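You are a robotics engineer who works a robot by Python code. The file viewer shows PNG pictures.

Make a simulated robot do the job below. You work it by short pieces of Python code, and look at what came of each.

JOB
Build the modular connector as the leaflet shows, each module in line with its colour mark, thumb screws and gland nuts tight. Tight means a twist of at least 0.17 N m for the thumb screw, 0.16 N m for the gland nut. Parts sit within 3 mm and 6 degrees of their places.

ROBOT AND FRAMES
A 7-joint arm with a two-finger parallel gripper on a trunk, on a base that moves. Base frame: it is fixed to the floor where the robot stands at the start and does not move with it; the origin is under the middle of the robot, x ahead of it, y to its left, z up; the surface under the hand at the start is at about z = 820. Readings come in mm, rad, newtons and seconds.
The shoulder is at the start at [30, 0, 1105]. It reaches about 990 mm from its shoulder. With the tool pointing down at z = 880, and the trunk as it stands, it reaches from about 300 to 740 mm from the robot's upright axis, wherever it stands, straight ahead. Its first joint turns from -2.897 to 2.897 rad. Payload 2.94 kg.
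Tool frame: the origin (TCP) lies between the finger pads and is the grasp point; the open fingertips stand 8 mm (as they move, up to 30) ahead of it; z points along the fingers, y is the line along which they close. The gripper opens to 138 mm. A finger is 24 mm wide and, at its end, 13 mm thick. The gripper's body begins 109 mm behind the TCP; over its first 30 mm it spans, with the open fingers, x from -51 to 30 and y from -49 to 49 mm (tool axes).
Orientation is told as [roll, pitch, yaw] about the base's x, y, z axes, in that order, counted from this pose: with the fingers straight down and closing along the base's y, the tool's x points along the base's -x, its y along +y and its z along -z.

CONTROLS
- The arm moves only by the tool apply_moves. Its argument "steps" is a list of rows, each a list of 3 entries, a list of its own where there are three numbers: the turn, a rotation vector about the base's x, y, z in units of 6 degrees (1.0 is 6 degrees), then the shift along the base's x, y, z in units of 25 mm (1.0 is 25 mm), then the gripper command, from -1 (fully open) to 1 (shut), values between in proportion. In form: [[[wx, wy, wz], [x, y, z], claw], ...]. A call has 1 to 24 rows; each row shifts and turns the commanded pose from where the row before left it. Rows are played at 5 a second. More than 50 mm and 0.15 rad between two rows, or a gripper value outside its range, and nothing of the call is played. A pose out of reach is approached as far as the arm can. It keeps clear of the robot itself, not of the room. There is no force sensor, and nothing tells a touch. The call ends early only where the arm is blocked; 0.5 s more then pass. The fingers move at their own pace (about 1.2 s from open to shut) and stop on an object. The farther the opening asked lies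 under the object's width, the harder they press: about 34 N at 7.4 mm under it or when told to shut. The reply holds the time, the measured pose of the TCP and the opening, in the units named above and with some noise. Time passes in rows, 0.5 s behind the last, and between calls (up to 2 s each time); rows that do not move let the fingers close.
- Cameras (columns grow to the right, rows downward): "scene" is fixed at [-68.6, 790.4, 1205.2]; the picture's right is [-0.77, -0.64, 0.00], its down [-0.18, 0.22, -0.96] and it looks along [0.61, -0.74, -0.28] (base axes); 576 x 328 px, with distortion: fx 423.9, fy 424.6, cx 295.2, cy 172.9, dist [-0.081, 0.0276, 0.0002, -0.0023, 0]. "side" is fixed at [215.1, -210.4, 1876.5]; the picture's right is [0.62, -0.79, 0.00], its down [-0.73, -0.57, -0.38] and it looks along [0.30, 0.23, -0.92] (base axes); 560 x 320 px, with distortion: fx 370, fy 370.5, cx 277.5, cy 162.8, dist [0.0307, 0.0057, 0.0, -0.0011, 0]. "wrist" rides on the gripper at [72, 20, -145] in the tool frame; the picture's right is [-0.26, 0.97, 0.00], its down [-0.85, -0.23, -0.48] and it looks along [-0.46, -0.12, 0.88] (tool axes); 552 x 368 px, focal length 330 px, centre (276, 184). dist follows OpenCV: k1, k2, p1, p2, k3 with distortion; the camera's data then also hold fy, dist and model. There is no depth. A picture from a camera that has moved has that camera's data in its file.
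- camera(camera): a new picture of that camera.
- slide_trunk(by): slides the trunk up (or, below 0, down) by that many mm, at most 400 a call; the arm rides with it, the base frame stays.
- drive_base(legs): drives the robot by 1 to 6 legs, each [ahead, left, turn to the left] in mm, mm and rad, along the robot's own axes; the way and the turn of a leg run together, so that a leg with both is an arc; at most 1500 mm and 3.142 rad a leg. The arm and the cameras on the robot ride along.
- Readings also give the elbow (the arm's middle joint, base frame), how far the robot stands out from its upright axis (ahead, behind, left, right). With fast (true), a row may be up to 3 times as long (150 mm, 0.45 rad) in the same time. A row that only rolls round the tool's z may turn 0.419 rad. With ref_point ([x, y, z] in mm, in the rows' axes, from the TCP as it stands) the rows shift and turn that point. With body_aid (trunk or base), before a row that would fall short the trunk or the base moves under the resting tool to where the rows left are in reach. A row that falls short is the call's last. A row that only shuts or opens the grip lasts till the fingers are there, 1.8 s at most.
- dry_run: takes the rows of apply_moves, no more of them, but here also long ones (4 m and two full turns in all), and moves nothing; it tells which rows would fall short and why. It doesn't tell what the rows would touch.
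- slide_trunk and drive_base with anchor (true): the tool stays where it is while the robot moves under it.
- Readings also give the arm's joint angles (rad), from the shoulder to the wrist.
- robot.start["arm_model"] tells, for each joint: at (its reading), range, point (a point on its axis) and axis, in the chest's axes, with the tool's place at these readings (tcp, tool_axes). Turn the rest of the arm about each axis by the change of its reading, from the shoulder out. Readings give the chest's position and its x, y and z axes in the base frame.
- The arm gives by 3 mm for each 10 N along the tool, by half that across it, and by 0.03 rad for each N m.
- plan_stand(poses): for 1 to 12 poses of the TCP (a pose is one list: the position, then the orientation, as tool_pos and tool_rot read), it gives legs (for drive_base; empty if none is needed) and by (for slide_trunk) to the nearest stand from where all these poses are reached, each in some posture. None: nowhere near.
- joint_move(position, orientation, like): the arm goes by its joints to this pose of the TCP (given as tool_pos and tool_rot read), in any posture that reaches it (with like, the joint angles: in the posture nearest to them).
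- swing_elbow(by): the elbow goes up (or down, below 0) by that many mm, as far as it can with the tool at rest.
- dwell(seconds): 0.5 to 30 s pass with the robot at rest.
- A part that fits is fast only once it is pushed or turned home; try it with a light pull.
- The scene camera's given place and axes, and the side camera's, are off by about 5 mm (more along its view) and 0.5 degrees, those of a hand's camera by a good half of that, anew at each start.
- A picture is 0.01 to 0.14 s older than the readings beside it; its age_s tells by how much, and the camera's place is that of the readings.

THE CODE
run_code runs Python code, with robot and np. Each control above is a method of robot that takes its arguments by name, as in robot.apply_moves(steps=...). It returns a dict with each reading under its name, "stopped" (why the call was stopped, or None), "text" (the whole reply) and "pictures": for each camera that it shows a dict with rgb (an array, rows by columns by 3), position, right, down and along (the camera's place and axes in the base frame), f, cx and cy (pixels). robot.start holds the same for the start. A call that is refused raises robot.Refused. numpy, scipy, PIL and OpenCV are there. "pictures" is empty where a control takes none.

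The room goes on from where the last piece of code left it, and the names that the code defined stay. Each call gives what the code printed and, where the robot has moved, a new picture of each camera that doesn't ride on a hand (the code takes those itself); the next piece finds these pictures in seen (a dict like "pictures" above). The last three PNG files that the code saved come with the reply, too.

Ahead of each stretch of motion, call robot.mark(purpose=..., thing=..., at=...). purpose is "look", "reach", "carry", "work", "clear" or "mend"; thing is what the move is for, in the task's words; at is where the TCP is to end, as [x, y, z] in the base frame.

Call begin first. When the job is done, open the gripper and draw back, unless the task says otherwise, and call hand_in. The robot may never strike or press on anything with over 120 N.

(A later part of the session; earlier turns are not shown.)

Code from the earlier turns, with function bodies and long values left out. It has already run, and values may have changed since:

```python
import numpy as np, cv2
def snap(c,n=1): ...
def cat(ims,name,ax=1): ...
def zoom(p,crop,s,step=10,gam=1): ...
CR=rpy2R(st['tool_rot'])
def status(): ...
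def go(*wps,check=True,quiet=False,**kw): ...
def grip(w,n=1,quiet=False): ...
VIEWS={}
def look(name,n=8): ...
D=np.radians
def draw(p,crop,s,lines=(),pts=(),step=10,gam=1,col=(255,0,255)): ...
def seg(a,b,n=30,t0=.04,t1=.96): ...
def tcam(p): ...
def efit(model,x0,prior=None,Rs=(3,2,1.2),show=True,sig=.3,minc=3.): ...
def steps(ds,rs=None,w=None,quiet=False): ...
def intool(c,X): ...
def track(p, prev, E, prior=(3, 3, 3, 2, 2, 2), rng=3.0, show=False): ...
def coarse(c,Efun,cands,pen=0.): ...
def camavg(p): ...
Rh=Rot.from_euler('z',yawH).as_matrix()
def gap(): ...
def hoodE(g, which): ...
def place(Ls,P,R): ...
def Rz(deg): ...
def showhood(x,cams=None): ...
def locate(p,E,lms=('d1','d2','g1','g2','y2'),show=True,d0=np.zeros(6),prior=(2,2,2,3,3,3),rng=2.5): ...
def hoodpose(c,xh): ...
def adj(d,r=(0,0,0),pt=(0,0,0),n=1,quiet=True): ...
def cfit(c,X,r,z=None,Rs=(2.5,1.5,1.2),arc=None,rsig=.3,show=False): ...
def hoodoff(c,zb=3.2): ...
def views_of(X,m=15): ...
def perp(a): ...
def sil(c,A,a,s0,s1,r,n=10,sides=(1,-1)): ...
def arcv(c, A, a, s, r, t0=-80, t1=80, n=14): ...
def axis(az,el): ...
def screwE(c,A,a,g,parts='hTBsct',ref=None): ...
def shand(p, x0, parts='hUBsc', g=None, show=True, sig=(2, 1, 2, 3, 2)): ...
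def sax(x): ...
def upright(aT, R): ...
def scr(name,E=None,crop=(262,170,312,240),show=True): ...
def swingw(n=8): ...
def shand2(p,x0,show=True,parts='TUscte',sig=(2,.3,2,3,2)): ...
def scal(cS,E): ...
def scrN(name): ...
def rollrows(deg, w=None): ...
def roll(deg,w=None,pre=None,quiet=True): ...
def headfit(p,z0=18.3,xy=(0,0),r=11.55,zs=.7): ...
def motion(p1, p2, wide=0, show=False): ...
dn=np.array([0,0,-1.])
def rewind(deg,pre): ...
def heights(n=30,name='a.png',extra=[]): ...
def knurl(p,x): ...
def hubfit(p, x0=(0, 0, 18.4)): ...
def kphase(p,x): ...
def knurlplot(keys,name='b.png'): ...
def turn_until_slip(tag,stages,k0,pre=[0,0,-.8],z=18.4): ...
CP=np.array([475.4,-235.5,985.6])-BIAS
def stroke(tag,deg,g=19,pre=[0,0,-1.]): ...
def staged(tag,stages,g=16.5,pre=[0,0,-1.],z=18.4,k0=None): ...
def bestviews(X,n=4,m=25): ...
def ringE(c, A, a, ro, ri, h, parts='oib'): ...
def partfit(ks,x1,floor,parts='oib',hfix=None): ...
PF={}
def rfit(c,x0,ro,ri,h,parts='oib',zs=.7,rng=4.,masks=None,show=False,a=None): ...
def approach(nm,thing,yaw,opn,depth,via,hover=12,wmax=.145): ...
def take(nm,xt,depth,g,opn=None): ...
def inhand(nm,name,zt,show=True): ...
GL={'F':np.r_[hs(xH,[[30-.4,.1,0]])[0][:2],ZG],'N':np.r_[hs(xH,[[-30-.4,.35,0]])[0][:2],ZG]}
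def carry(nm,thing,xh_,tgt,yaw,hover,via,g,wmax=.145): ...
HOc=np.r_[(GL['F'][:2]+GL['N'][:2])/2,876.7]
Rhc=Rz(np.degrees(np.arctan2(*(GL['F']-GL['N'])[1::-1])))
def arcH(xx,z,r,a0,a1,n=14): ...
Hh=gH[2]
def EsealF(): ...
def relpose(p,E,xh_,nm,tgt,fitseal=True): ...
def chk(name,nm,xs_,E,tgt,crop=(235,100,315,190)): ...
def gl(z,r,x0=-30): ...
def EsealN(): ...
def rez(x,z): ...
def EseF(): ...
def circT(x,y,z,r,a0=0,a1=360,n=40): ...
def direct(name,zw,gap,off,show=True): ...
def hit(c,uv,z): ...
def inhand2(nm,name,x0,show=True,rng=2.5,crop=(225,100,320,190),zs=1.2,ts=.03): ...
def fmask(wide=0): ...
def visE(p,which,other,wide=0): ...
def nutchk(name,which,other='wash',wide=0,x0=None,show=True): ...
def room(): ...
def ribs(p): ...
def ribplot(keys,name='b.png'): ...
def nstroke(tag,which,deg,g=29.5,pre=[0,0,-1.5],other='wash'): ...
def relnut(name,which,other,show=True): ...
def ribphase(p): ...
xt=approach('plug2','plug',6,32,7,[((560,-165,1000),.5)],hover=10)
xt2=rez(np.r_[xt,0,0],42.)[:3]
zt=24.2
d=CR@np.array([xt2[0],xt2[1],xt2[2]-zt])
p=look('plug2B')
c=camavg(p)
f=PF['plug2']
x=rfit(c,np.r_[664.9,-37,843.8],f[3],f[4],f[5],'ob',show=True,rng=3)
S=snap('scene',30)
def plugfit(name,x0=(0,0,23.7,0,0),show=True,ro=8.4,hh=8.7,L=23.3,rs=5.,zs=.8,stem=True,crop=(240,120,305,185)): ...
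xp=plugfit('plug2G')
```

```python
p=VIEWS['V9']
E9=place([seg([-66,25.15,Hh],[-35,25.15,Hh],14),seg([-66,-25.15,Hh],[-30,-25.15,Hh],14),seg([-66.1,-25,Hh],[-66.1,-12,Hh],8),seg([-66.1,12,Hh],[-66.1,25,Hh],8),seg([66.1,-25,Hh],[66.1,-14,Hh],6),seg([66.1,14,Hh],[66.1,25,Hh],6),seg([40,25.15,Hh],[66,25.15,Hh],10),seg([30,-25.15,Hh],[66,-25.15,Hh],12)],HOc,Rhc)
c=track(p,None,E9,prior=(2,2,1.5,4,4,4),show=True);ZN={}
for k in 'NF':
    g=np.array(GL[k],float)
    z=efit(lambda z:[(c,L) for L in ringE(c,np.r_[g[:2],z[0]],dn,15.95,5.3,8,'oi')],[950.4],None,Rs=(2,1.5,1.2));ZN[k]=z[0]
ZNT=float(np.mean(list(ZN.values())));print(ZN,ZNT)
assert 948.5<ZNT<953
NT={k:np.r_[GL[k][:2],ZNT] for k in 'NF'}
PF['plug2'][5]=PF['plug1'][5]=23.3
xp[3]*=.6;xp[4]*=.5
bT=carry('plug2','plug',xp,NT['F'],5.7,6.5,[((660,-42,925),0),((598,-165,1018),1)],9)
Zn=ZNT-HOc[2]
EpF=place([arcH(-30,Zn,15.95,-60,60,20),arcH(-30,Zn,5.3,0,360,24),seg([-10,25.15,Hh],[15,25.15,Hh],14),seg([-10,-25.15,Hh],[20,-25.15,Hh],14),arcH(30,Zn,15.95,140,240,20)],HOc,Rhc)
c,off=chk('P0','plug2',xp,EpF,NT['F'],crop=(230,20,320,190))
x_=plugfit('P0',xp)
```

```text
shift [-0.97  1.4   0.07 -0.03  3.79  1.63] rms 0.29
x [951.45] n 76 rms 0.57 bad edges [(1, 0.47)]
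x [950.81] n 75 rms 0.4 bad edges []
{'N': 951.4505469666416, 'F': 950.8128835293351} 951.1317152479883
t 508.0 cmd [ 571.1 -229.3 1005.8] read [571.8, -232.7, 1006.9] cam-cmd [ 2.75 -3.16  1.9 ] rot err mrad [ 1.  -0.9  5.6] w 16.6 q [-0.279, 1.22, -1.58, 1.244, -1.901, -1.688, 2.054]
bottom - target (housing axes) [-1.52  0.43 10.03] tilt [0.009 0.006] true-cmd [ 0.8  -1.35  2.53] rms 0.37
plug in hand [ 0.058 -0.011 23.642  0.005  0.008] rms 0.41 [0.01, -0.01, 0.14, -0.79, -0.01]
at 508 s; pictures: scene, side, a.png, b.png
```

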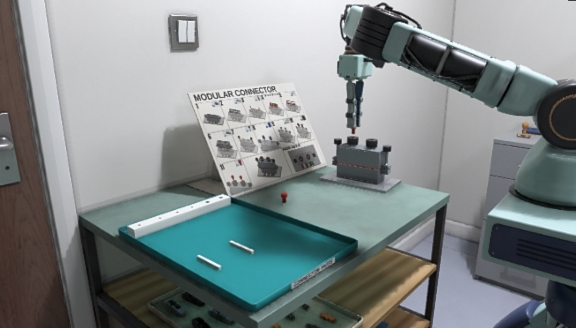

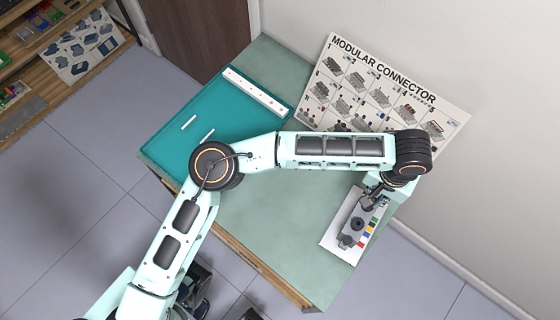

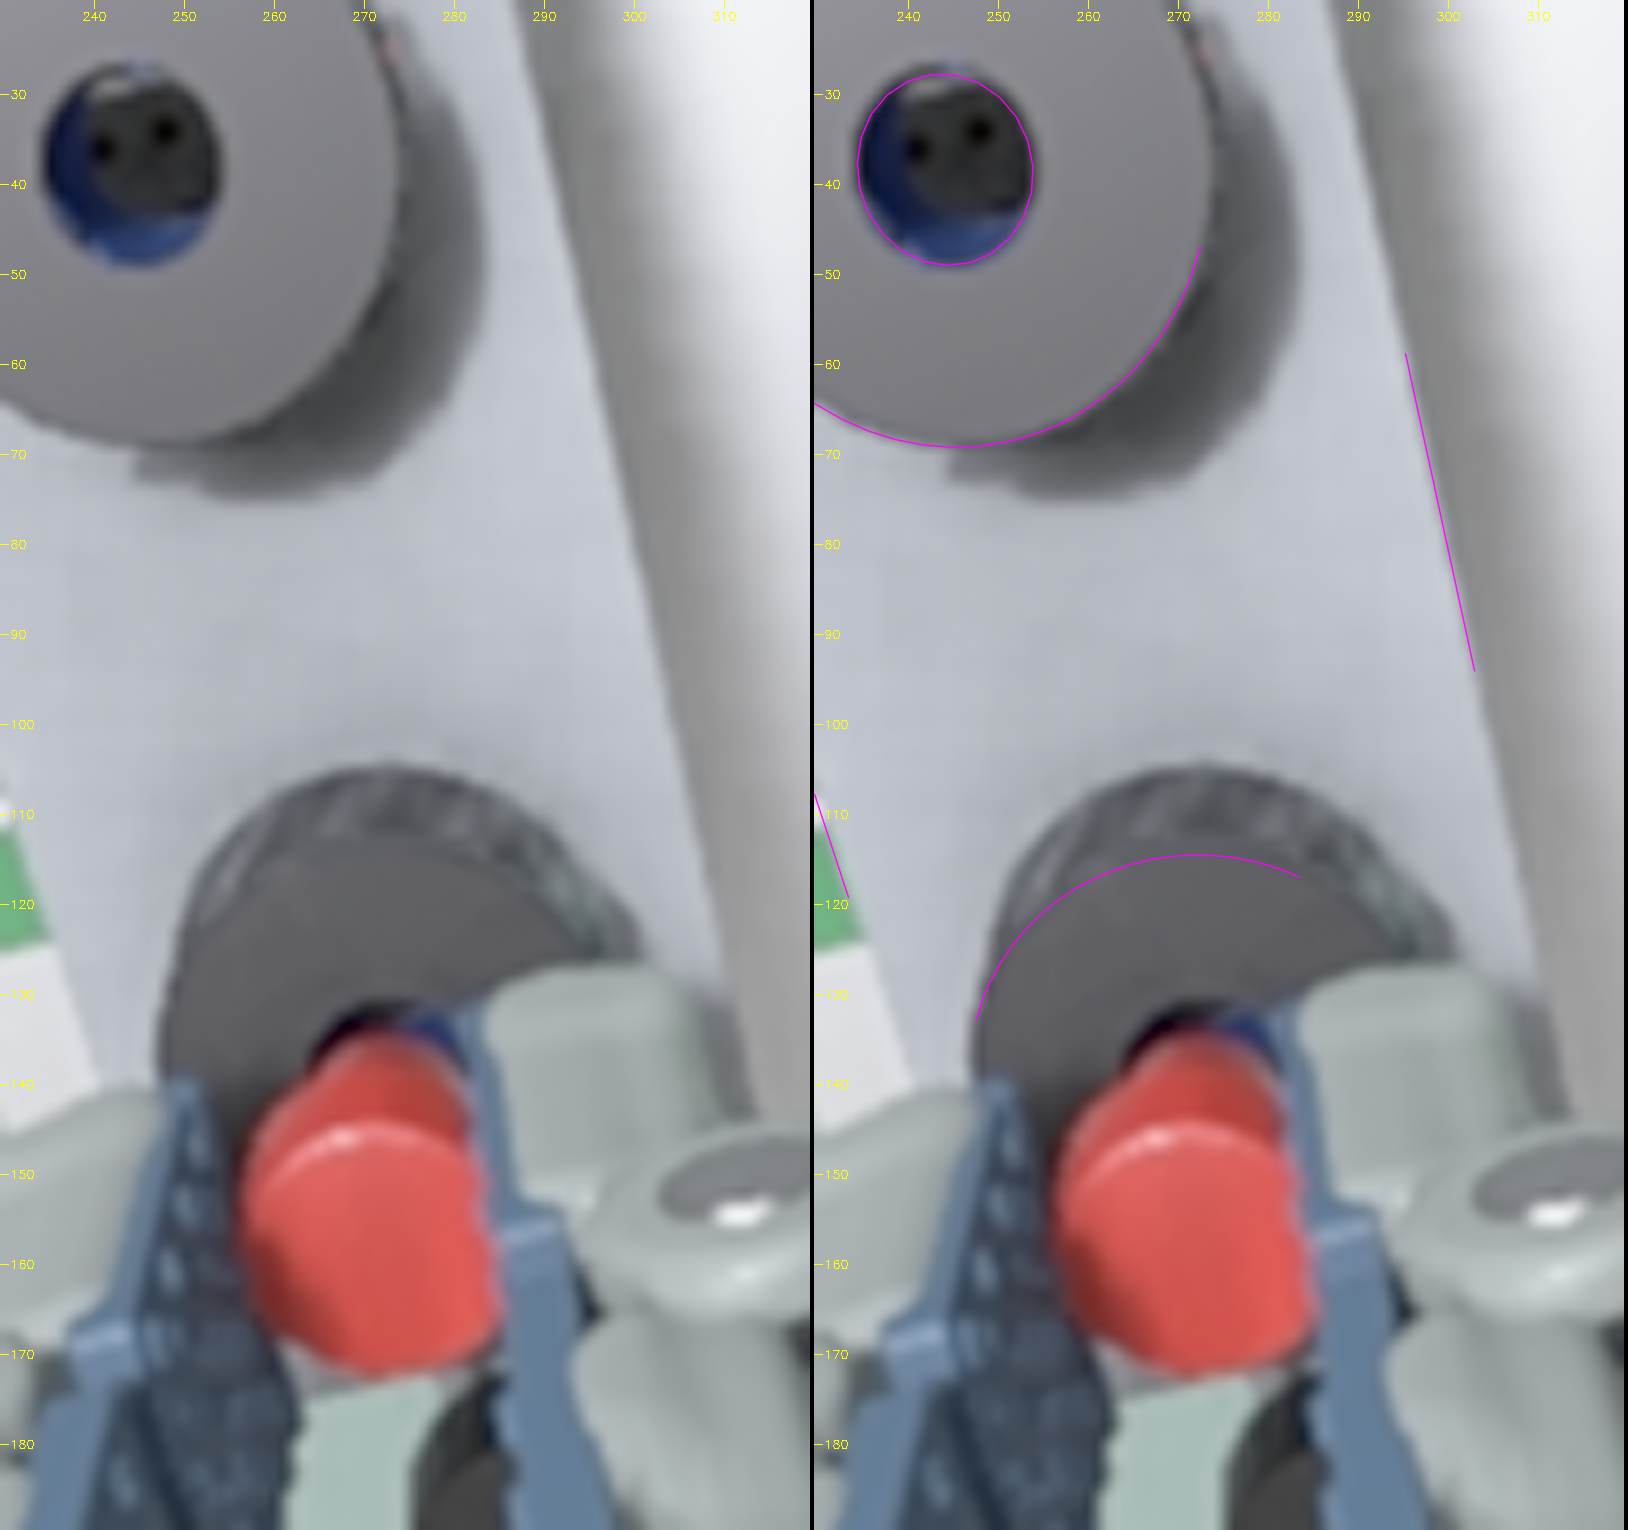

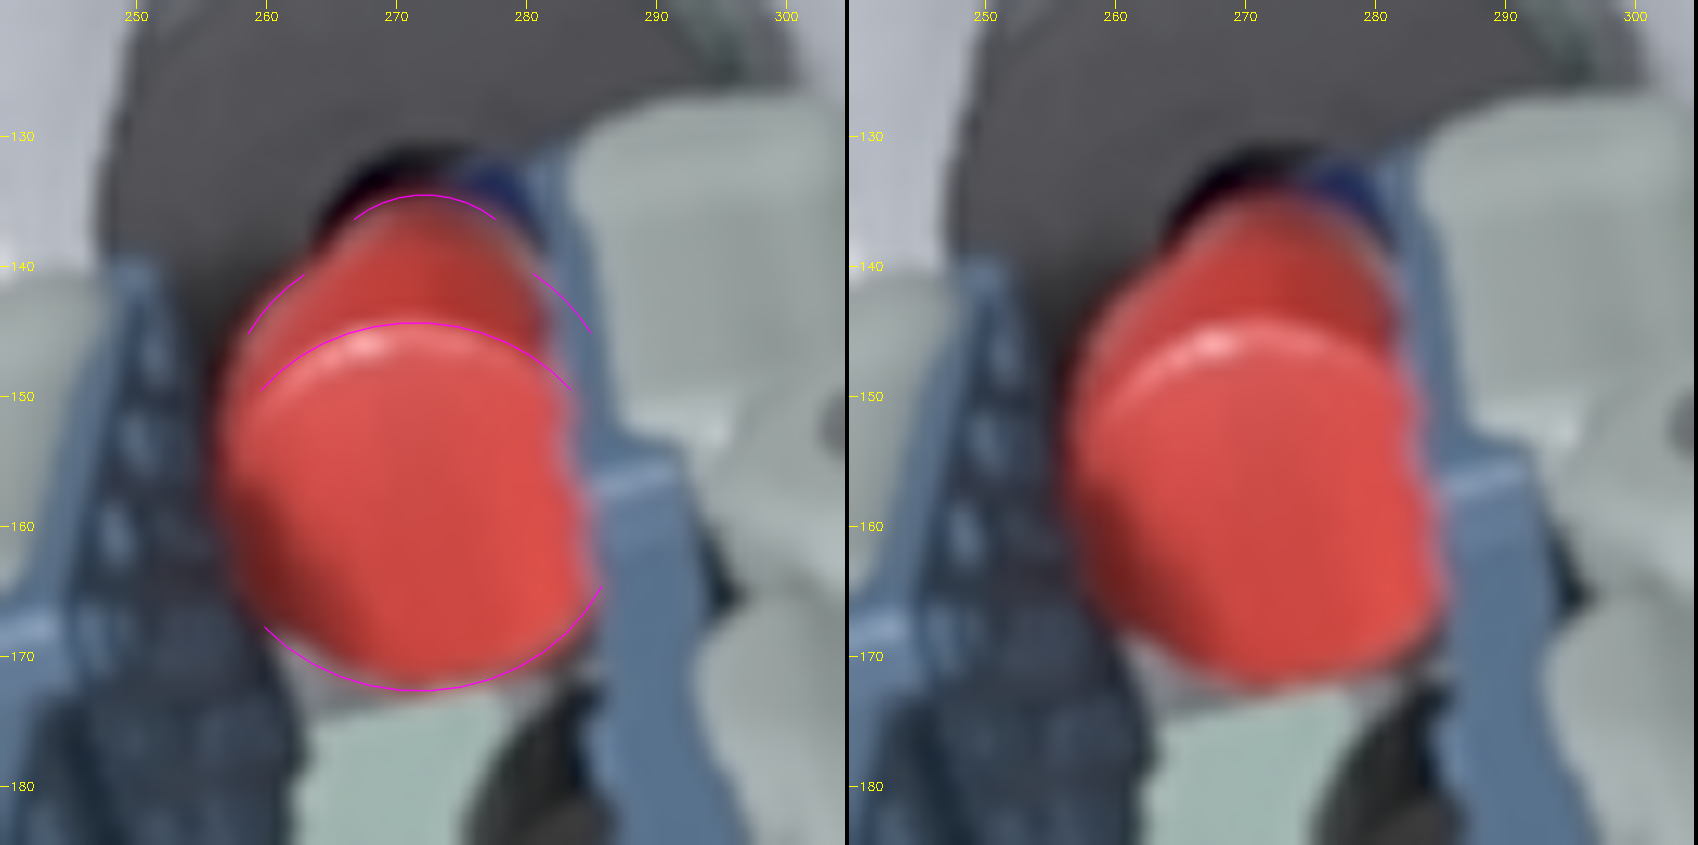

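```python
xp=np.array([0,-.04,23.8,-.003,.006])
EpF=EpF+place([arcH(30,Zn,5.3,150,235,12)],HOc,Rhc)
c,off=relpose(VIEWS['P0'],EpF,xp,'plug2',NT['F'])
adj([-off[0],-off[1],2.3-off[2]],n=2)
c,off=chk('P1','plug2',xp,EpF,NT['F'],crop=(240,100,305,180));status()
```

```text
bottom - target (housing axes) [-1.68  0.59 10.66] tilt [0.006 0.005] true-cmd [ 0.7  -1.19  3.04] rms 0.4
bottom - target (housing axes) [0.85 0.75 1.78] tilt [0.003 0.007] true-cmd [ 1.58 -0.41  2.53] rms 0.43
t 508.7 cmd [ 572.8 -229.7  997.5] read [575.4, -232.1, 998.0] cam-cmd [ 2.3  -1.45  0.53] rot err mrad [1.  2.2 8.1] w 16.6 q [-0.279, 1.232, -1.569, 1.246, -1.894, -1.676, 2.056]
at 509 s; pictures: scene, side, a.png
```

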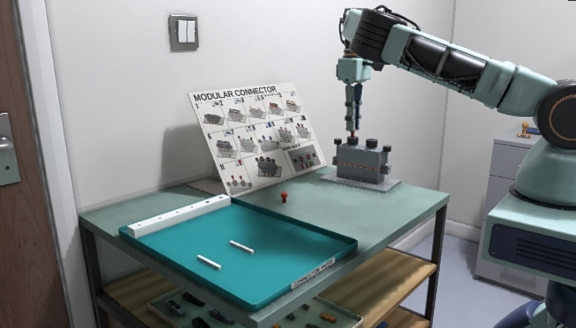

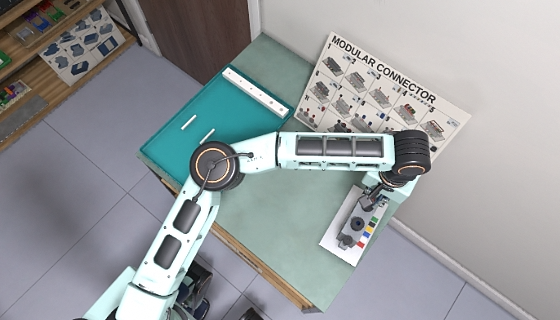

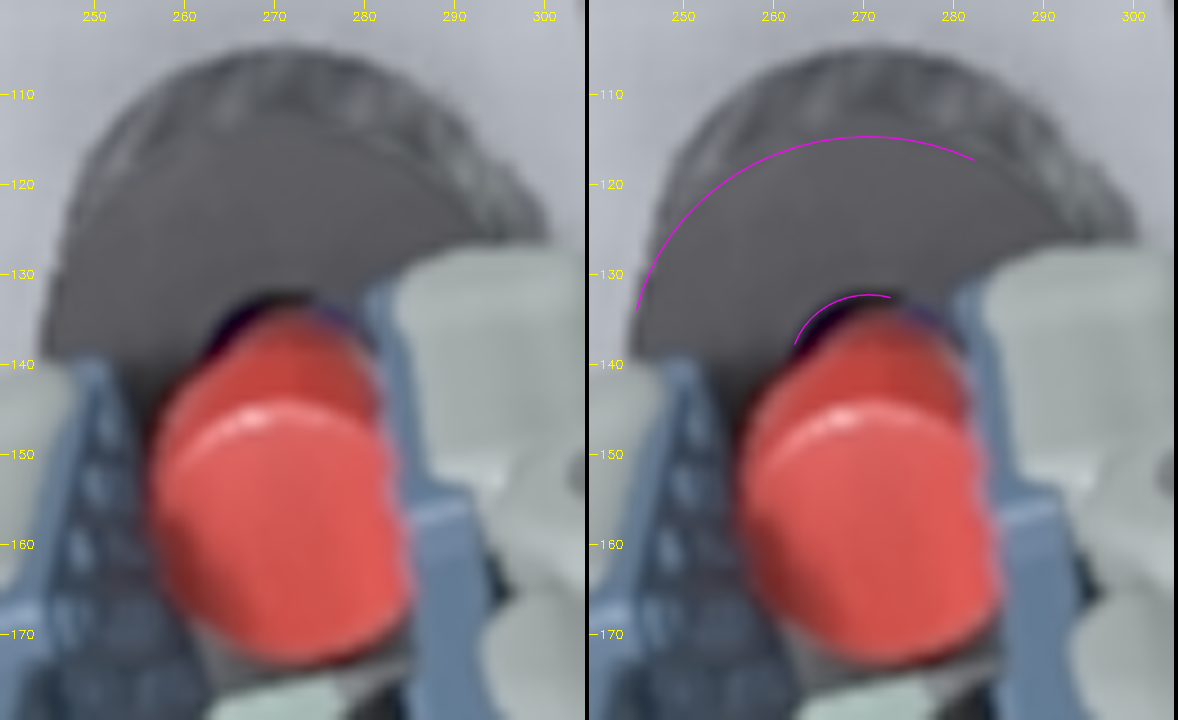

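```python
steps([Rh@np.array([-.6,-.6,-.3]),[0,0,-1.8],[0,0,-2.2]],quiet=True)
c,off=chk('P2','plug2',xp,EpF[:-1],NT['F'],crop=(240,100,305,180));status()
x_=plugfit('P2',xp,stem=False,show=False)
```

```text
bottom - target (housing axes) [ 0.33 -0.48 -2.55] tilt [0.006 0.005] true-cmd [ 1.62 -0.97  2.49] rms 0.44
t 509.6 cmd [ 572.3 -230.4  993.2] read [576.2, -232.7, 994.0] cam-cmd [ 3.97 -2.27 -0.16] rot err mrad [-0.3 -1.7  5.4] w 16.6 q [-0.279, 1.237, -1.564, 1.253, -1.89, -1.667, 2.051]
plug in hand [ 0.091  0.001 23.573  0.002 -0.003] rms 0.34 [0.03, -0.02, 0.11, -0.61]
at 510 s; pictures: scene, side, a.png
```

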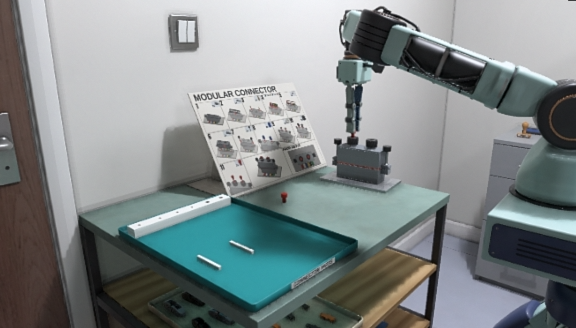

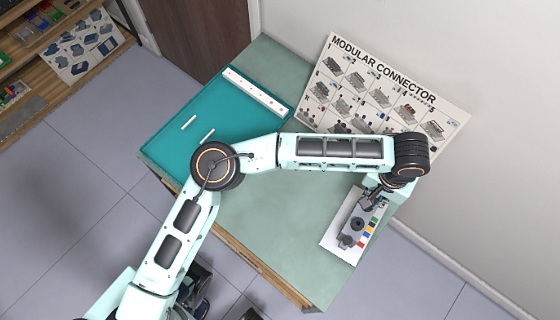

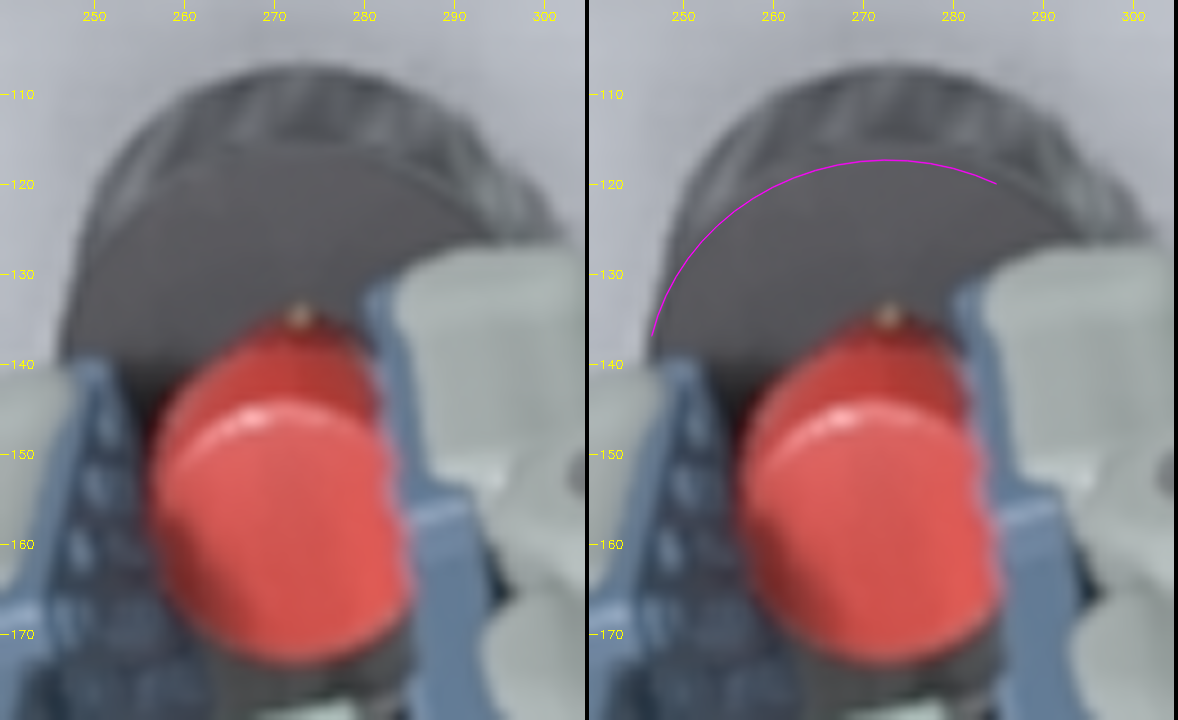

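```python
robot.mark(purpose='work',thing='plug',at=[float(v) for v in CP+[0,0,-16]])
steps([[0,.1,-2.5],[0,.1,-2.5],[0,0,-2.5]],quiet=True)
c,off=chk('P3','plug2',xp,EpF[:-1],NT['F'],crop=(240,100,305,180));status()
x_=plugfit('P3',xp,stem=False,show=False)
```

```text
bottom - target (housing axes) [  0.4    0.21 -10.36] tilt [0.001 0.003] true-cmd [ 1.8  -0.37  2.18] rms 0.44
t 510.5 cmd [ 572.3 -230.2  985.7] read [574.4, -231.3, 986.1] cam-cmd [ 3.08 -1.97 -0.32] rot err mrad [-2.3  2.2  3.9] w 16.6 q [-0.284, 1.248, -1.559, 1.262, -1.887, -1.655, 2.051]
plug in hand [ 0.029 -0.018 23.8    0.     0.005] rms 0.35 [-0.03, -0.03, 0.1, -0.65]
at 511 s; pictures: scene, side, a.png
```

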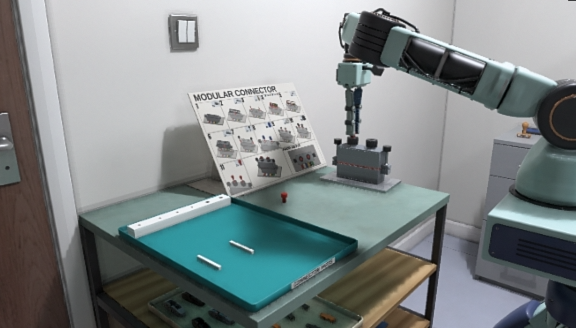

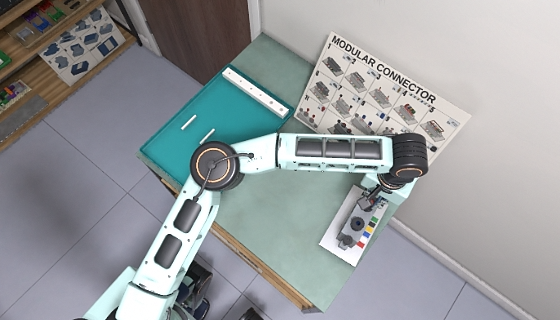

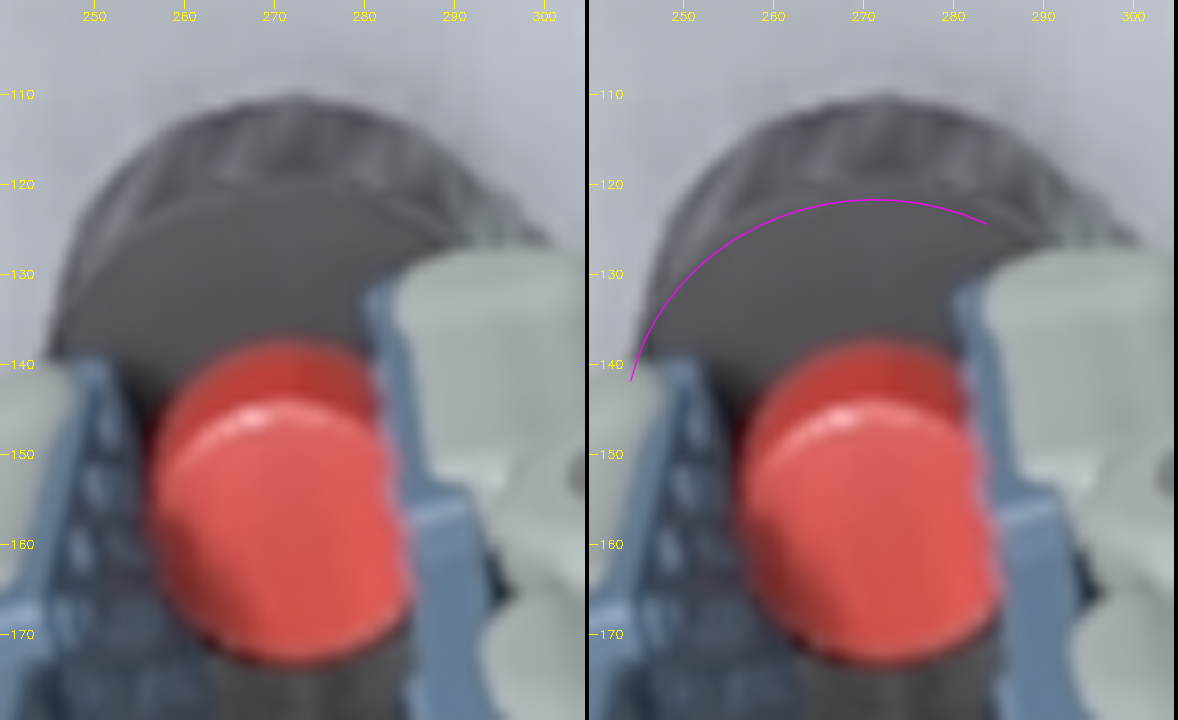

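```python
steps([[0,0,-2.5],[0,0,-2.5],[0,0,-2.2]],quiet=True)
c,off=chk('P4','plug2',xp,EpF[:-1],NT['F'],crop=(240,100,305,180));status()
x_=plugfit('P4',xp,stem=False,show=False)
steps([[0,0,-2.5],[0,0,-2.5]],quiet=True)
c,off=chk('P5','plug2',xp,EpF[:-1],NT['F'],crop=(240,100,305,180));status()
x_=plugfit('P5',xp,stem=False,show=False)
m=motion(VIEWS['P4'],VIEWS['P5'])
```

```text
bottom - target (housing axes) [  0.35   0.38 -13.69] tilt [ 0.008 -0.001] true-cmd [ 1.42 -0.04  6.06] rms 0.42
t 511.3 cmd [ 572.3 -230.2  978.5] read [573.7, -232.2, 982.9] cam-cmd [ 2.25 -0.26  4.91] rot err mrad [-5.6 -4.4  5.1] w 16.6 q [-0.288, 1.251, -1.555, 1.272, -1.881, -1.644, 2.046]
plug in hand [ 0.049 -0.034 23.684 -0.012  0.002] rms 0.33 [0.03, -0.03, 0.07, -0.61]
bottom - target (housing axes) [  0.36   0.29 -13.81] tilt [0.009 0.001] true-cmd [ 1.41 -0.22 10.94] rms 0.44
t 511.9 cmd [ 572.3 -230.2  973.5] read [573.6, -232.1, 982.6] cam-cmd [ 2.27 -1.22  9.01] rot err mrad [-4.5 -4.5  5. ] w 16.6 q [-0.288, 1.253, -1.555, 1.272, -1.88, -1.642, 2.047]
plug in hand [ 0.063 -0.005 23.499 -0.017 -0.013] rms 0.29 [0.02, -0.0, 0.08, -0.76]
moved [-0.03  0.15 -0.28] mm, turned [-1.95 -1.16  0.27] mrad (base axes); n 6000 rms 0.84  twist ~ -0.009 Nm
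at 512 s; pictures: scene, side, a.png
```

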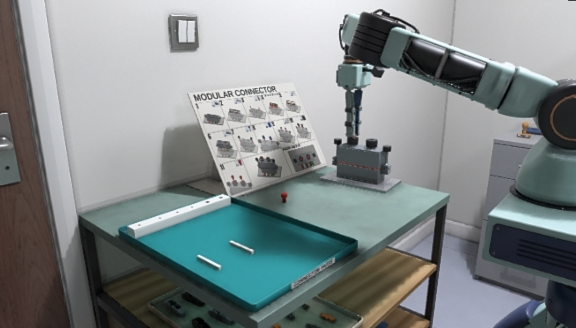

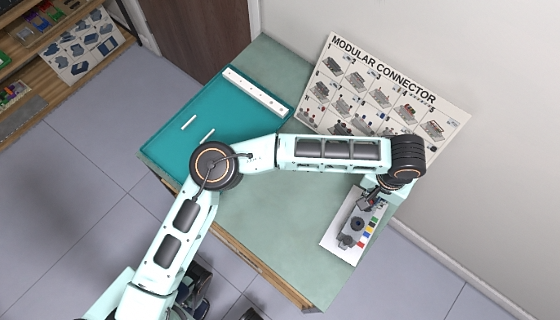

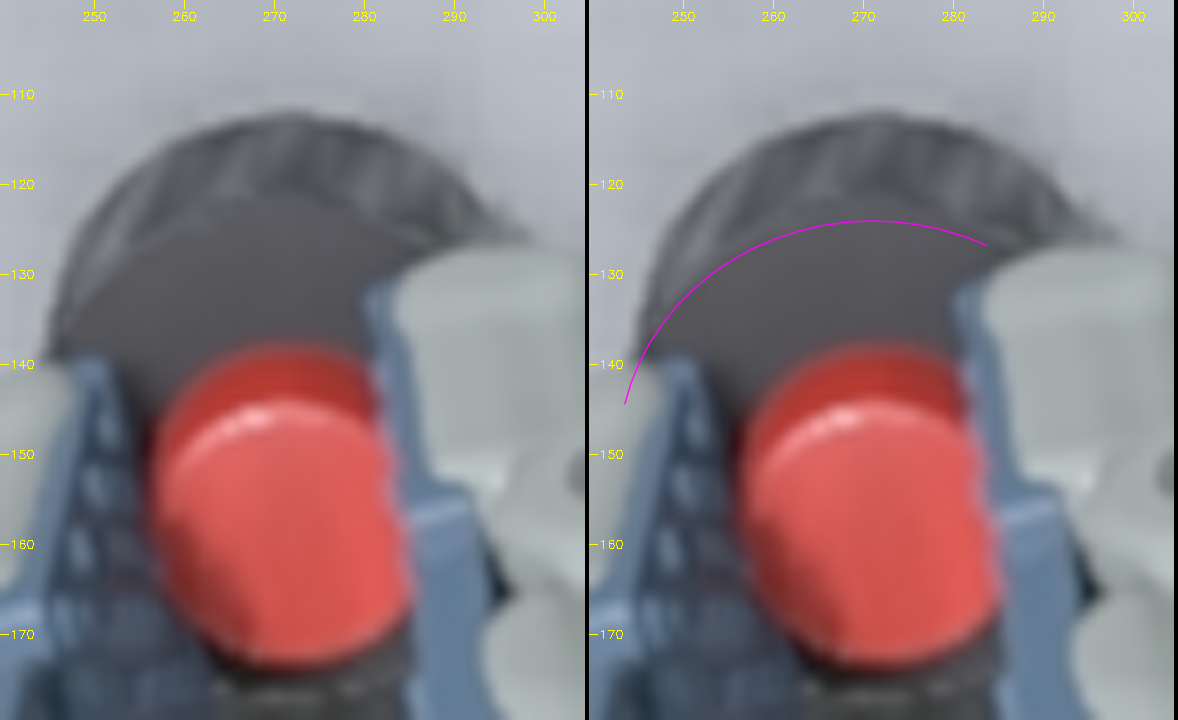

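```python
S=snap('scene',30);VIEWS['S18']=S
steps([[0,0,4],[0,0,4],[0,0,2],[0,0,1.5]],quiet=True)
c,off=chk('P6','plug2',xp,EpF[:-1],NT['F'],crop=(240,100,305,180));status()
x_=plugfit('P6',xp,stem=False,show=False)
m=motion(VIEWS['P4'],VIEWS['P6'])
S2=snap('scene',30)
cat([zoom(S,(338,120,368,152),22,gam=.8),zoom(S2,(338,120,368,152),22,gam=.8)],'b.png')
```

```text
bottom - target (housing axes) [  0.43   0.26 -13.04] tilt [-0.     0.007] true-cmd [ 1.91 -0.46  0.2 ] rms 0.43
t 512.9 cmd [ 572.3 -230.2  985. ] read [575.9, -232.4, 983.1] cam-cmd [ 3.07 -2.41 -1.03] rot err mrad [0.3 4.6 6.5] w 16.6 q [-0.281, 1.248, -1.552, 1.258, -1.888, -1.653, 2.053]
plug in hand [ 0.126 -0.018 23.355 -0.012 -0.013] rms 0.26 [0.03, 0.0, 0.09, -0.7]
moved [ 0.26 -0.27  1.03] mm, turned [ 3.85  6.92 -0.62] mrad (base axes); n 6000 rms 1.27  twist ~ 0.021 Nm
at 513 s; pictures: scene, side, a.png, b.png
```

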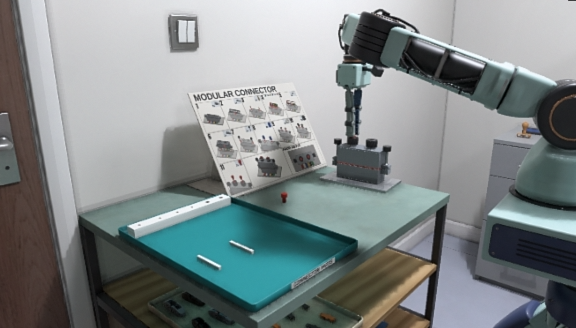

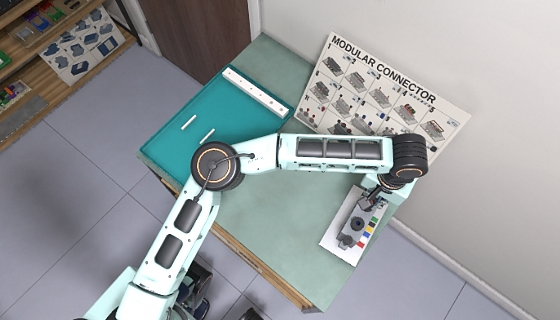

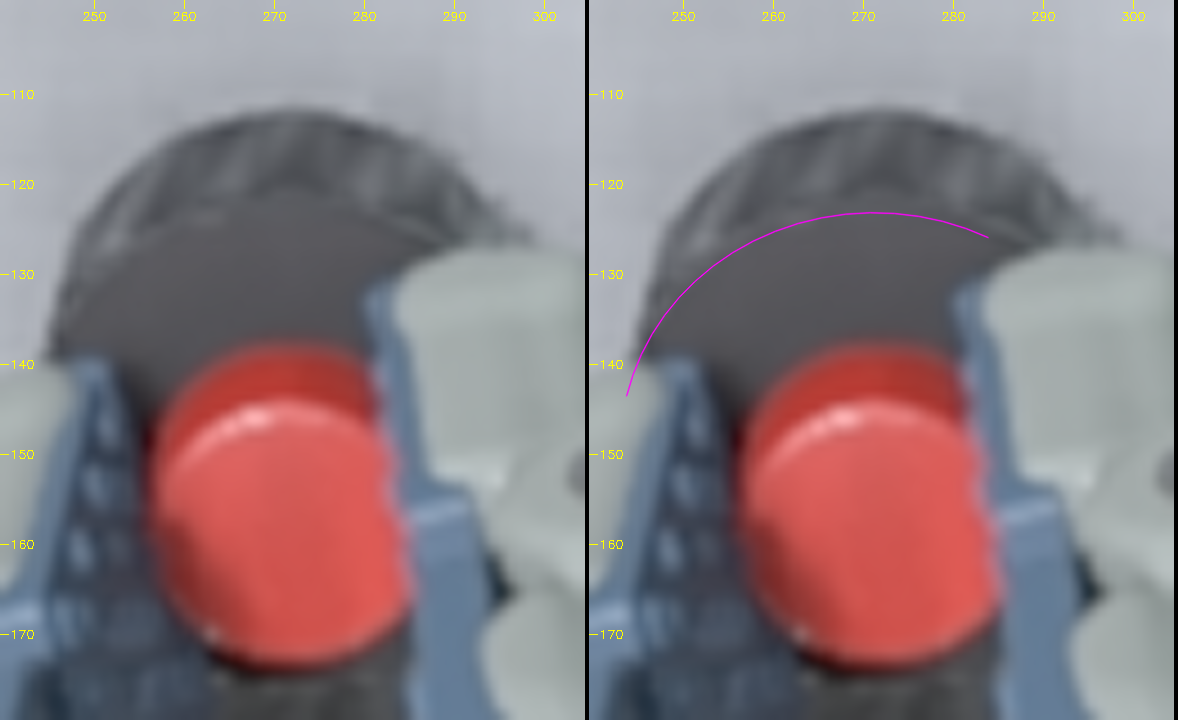

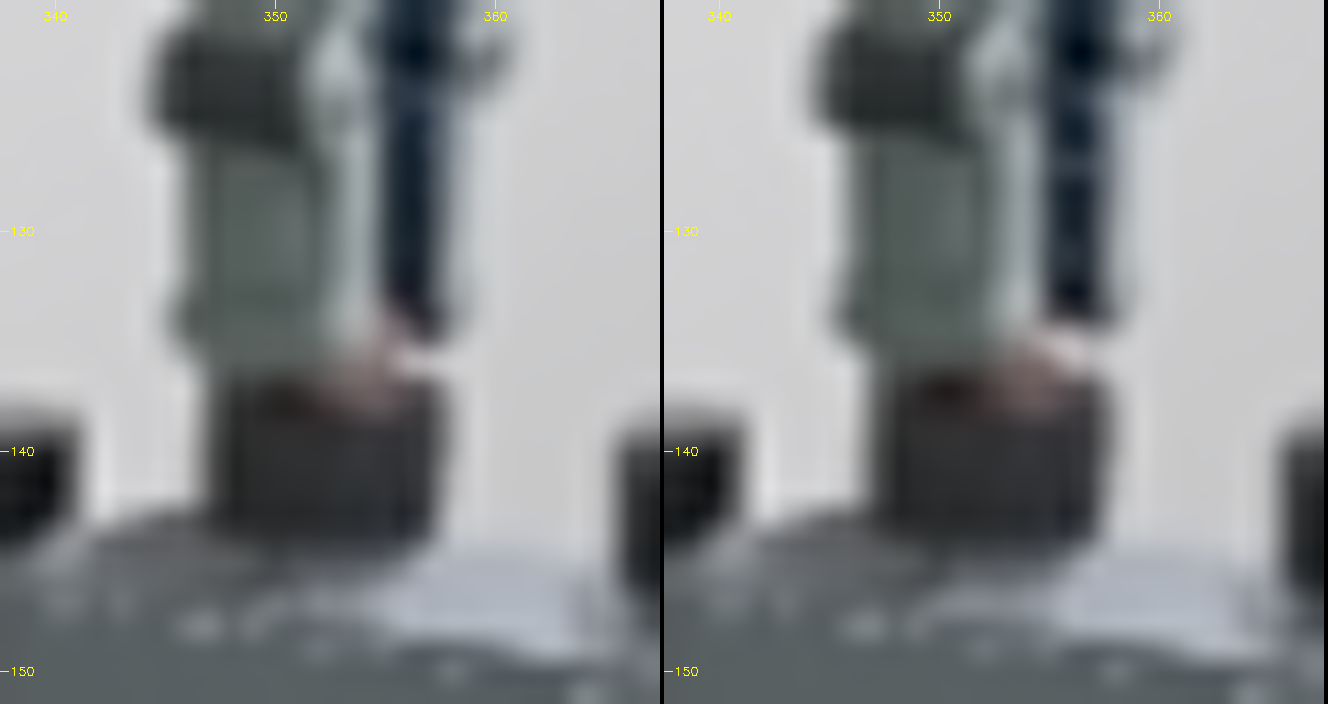

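```python
steps([[0,0,1.3],[0,0,1.2]],quiet=True)
c,off=chk('P7','plug2',xp,EpF[:-1],NT['F'],crop=(240,100,305,180));status()
x_=plugfit('P7',xp,stem=False,show=False)
m=motion(VIEWS['P6'],VIEWS['P7'])
```

```text
bottom - target (housing axes) [  0.46   0.29 -10.  ] tilt [-0.001  0.003] true-cmd [ 1.98 -0.28  0.74] rms 0.45
t 513.6 cmd [ 572.3 -230.2  987.5] read [574.8, -232.1, 987.0] cam-cmd [ 2.52 -1.8  -1.17] rot err mrad [-2.3  5.5  5. ] w 16.6 q [-0.279, 1.246, -1.553, 1.255, -1.89, -1.656, 2.054]
plug in hand [ 0.098 -0.001 23.476 -0.002 -0.009] rms 0.32 [0.03, -0.02, 0.1, -0.47]
moved [-0.04 -0.03  3.4 ] mm, turned [ 0.03 -0.67 -0.04] mrad (base axes); n 6000 rms 1.26  twist ~ 0.001 Nm
at 514 s; pictures: scene, side, a.png
```

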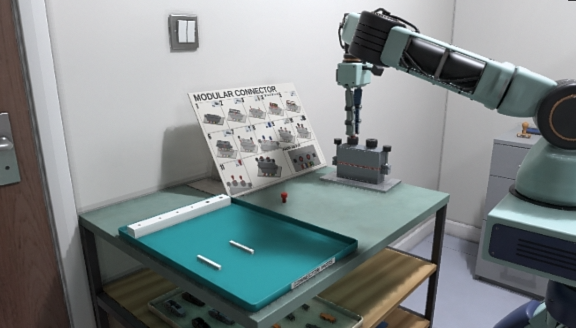

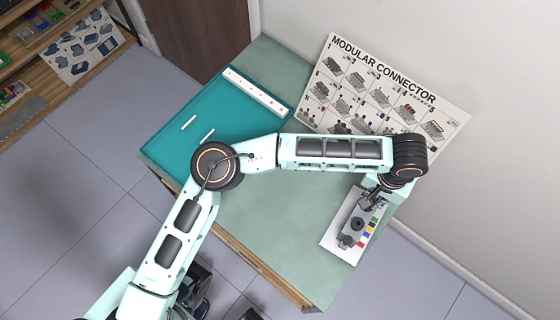

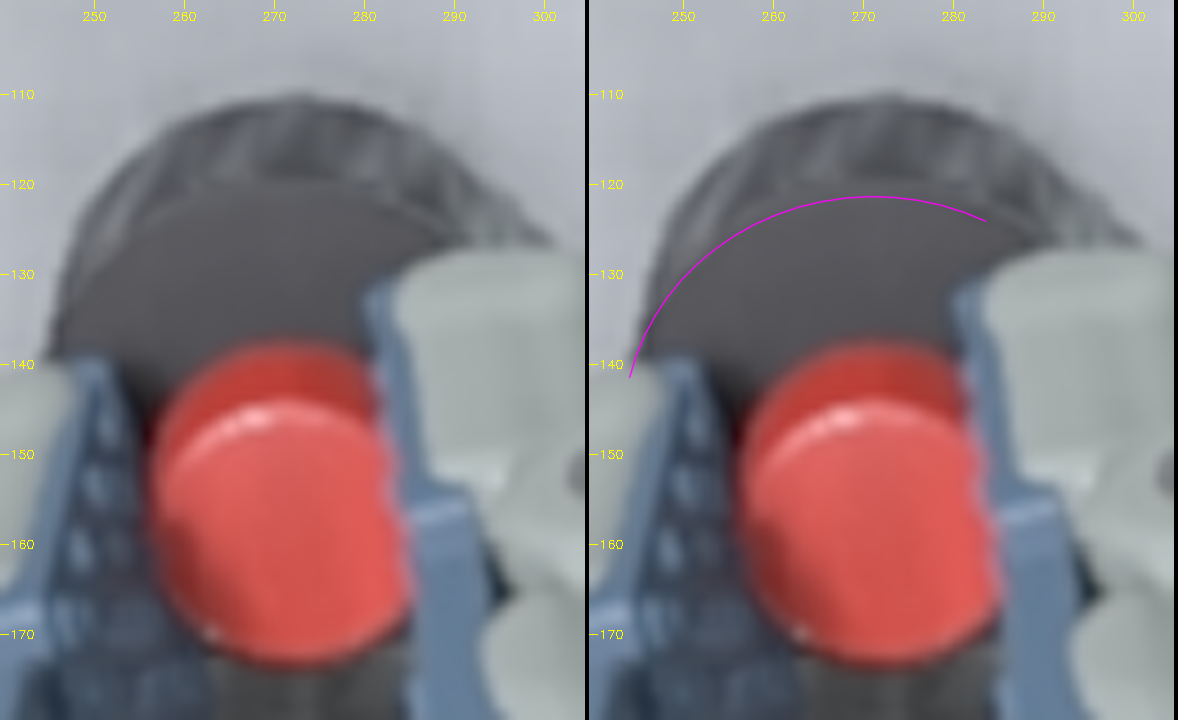

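```python
cat([zoom(VIEWS['plug2A'],(0,200,552,368),3,step=50)[::-1,::-1],zoom(VIEWS['nut2A'],(0,0,552,168),3,step=50)],'a.png',0)
Sd=snap('side',30);VIEWS['Sd12']=Sd
cat([zoom(VIEWS['Sd12'],(290,25,480,200),9,step=0)],'b.png')
print([k for k in VIEWS][:80])
```

```text
['W0', 'W1', 'W2', 'S', 'D', 'W3', 'W3b', 'W4', 'W5', 'W6', 'W7', 'W8', 'W9', 'W10', 'W11', 'W12', 'W13', 'W14', 'W15', 'W16', 'W17', 'W18', 'W19', 'W20', 'W21', 'W22', 'W23', 'W24', 'W25', 'W26', 'W27', 'W28', 'W29', 'W30', 'W31', 'W32', 'W33', 'W34', 'W35', 'W36', 'W37', 'W38', 'W39', 'W40', 'W41', 'W42', 'W43', 'W44', 'W45', 'W46', 'Ablack', 'Gblack', 'Bblack', 'C', 'Dblack', 'Eblack', 'Ayellow', 'Gyellow', 'Byellow', 'Dyellow', 'Ablue', 'Gblue', 'Bblue', 'Dblue', 'Awhite', 'Gwhite', 'Bwhite', 'Dwhite', 'Ared', 'Gred', 'Bred', 'Dred', 'G0', 'G1', 'G3', 'G4', 'G5', 'G6', 'G7', 'G8']
at 514 s; pictures: a.png, b.png
```

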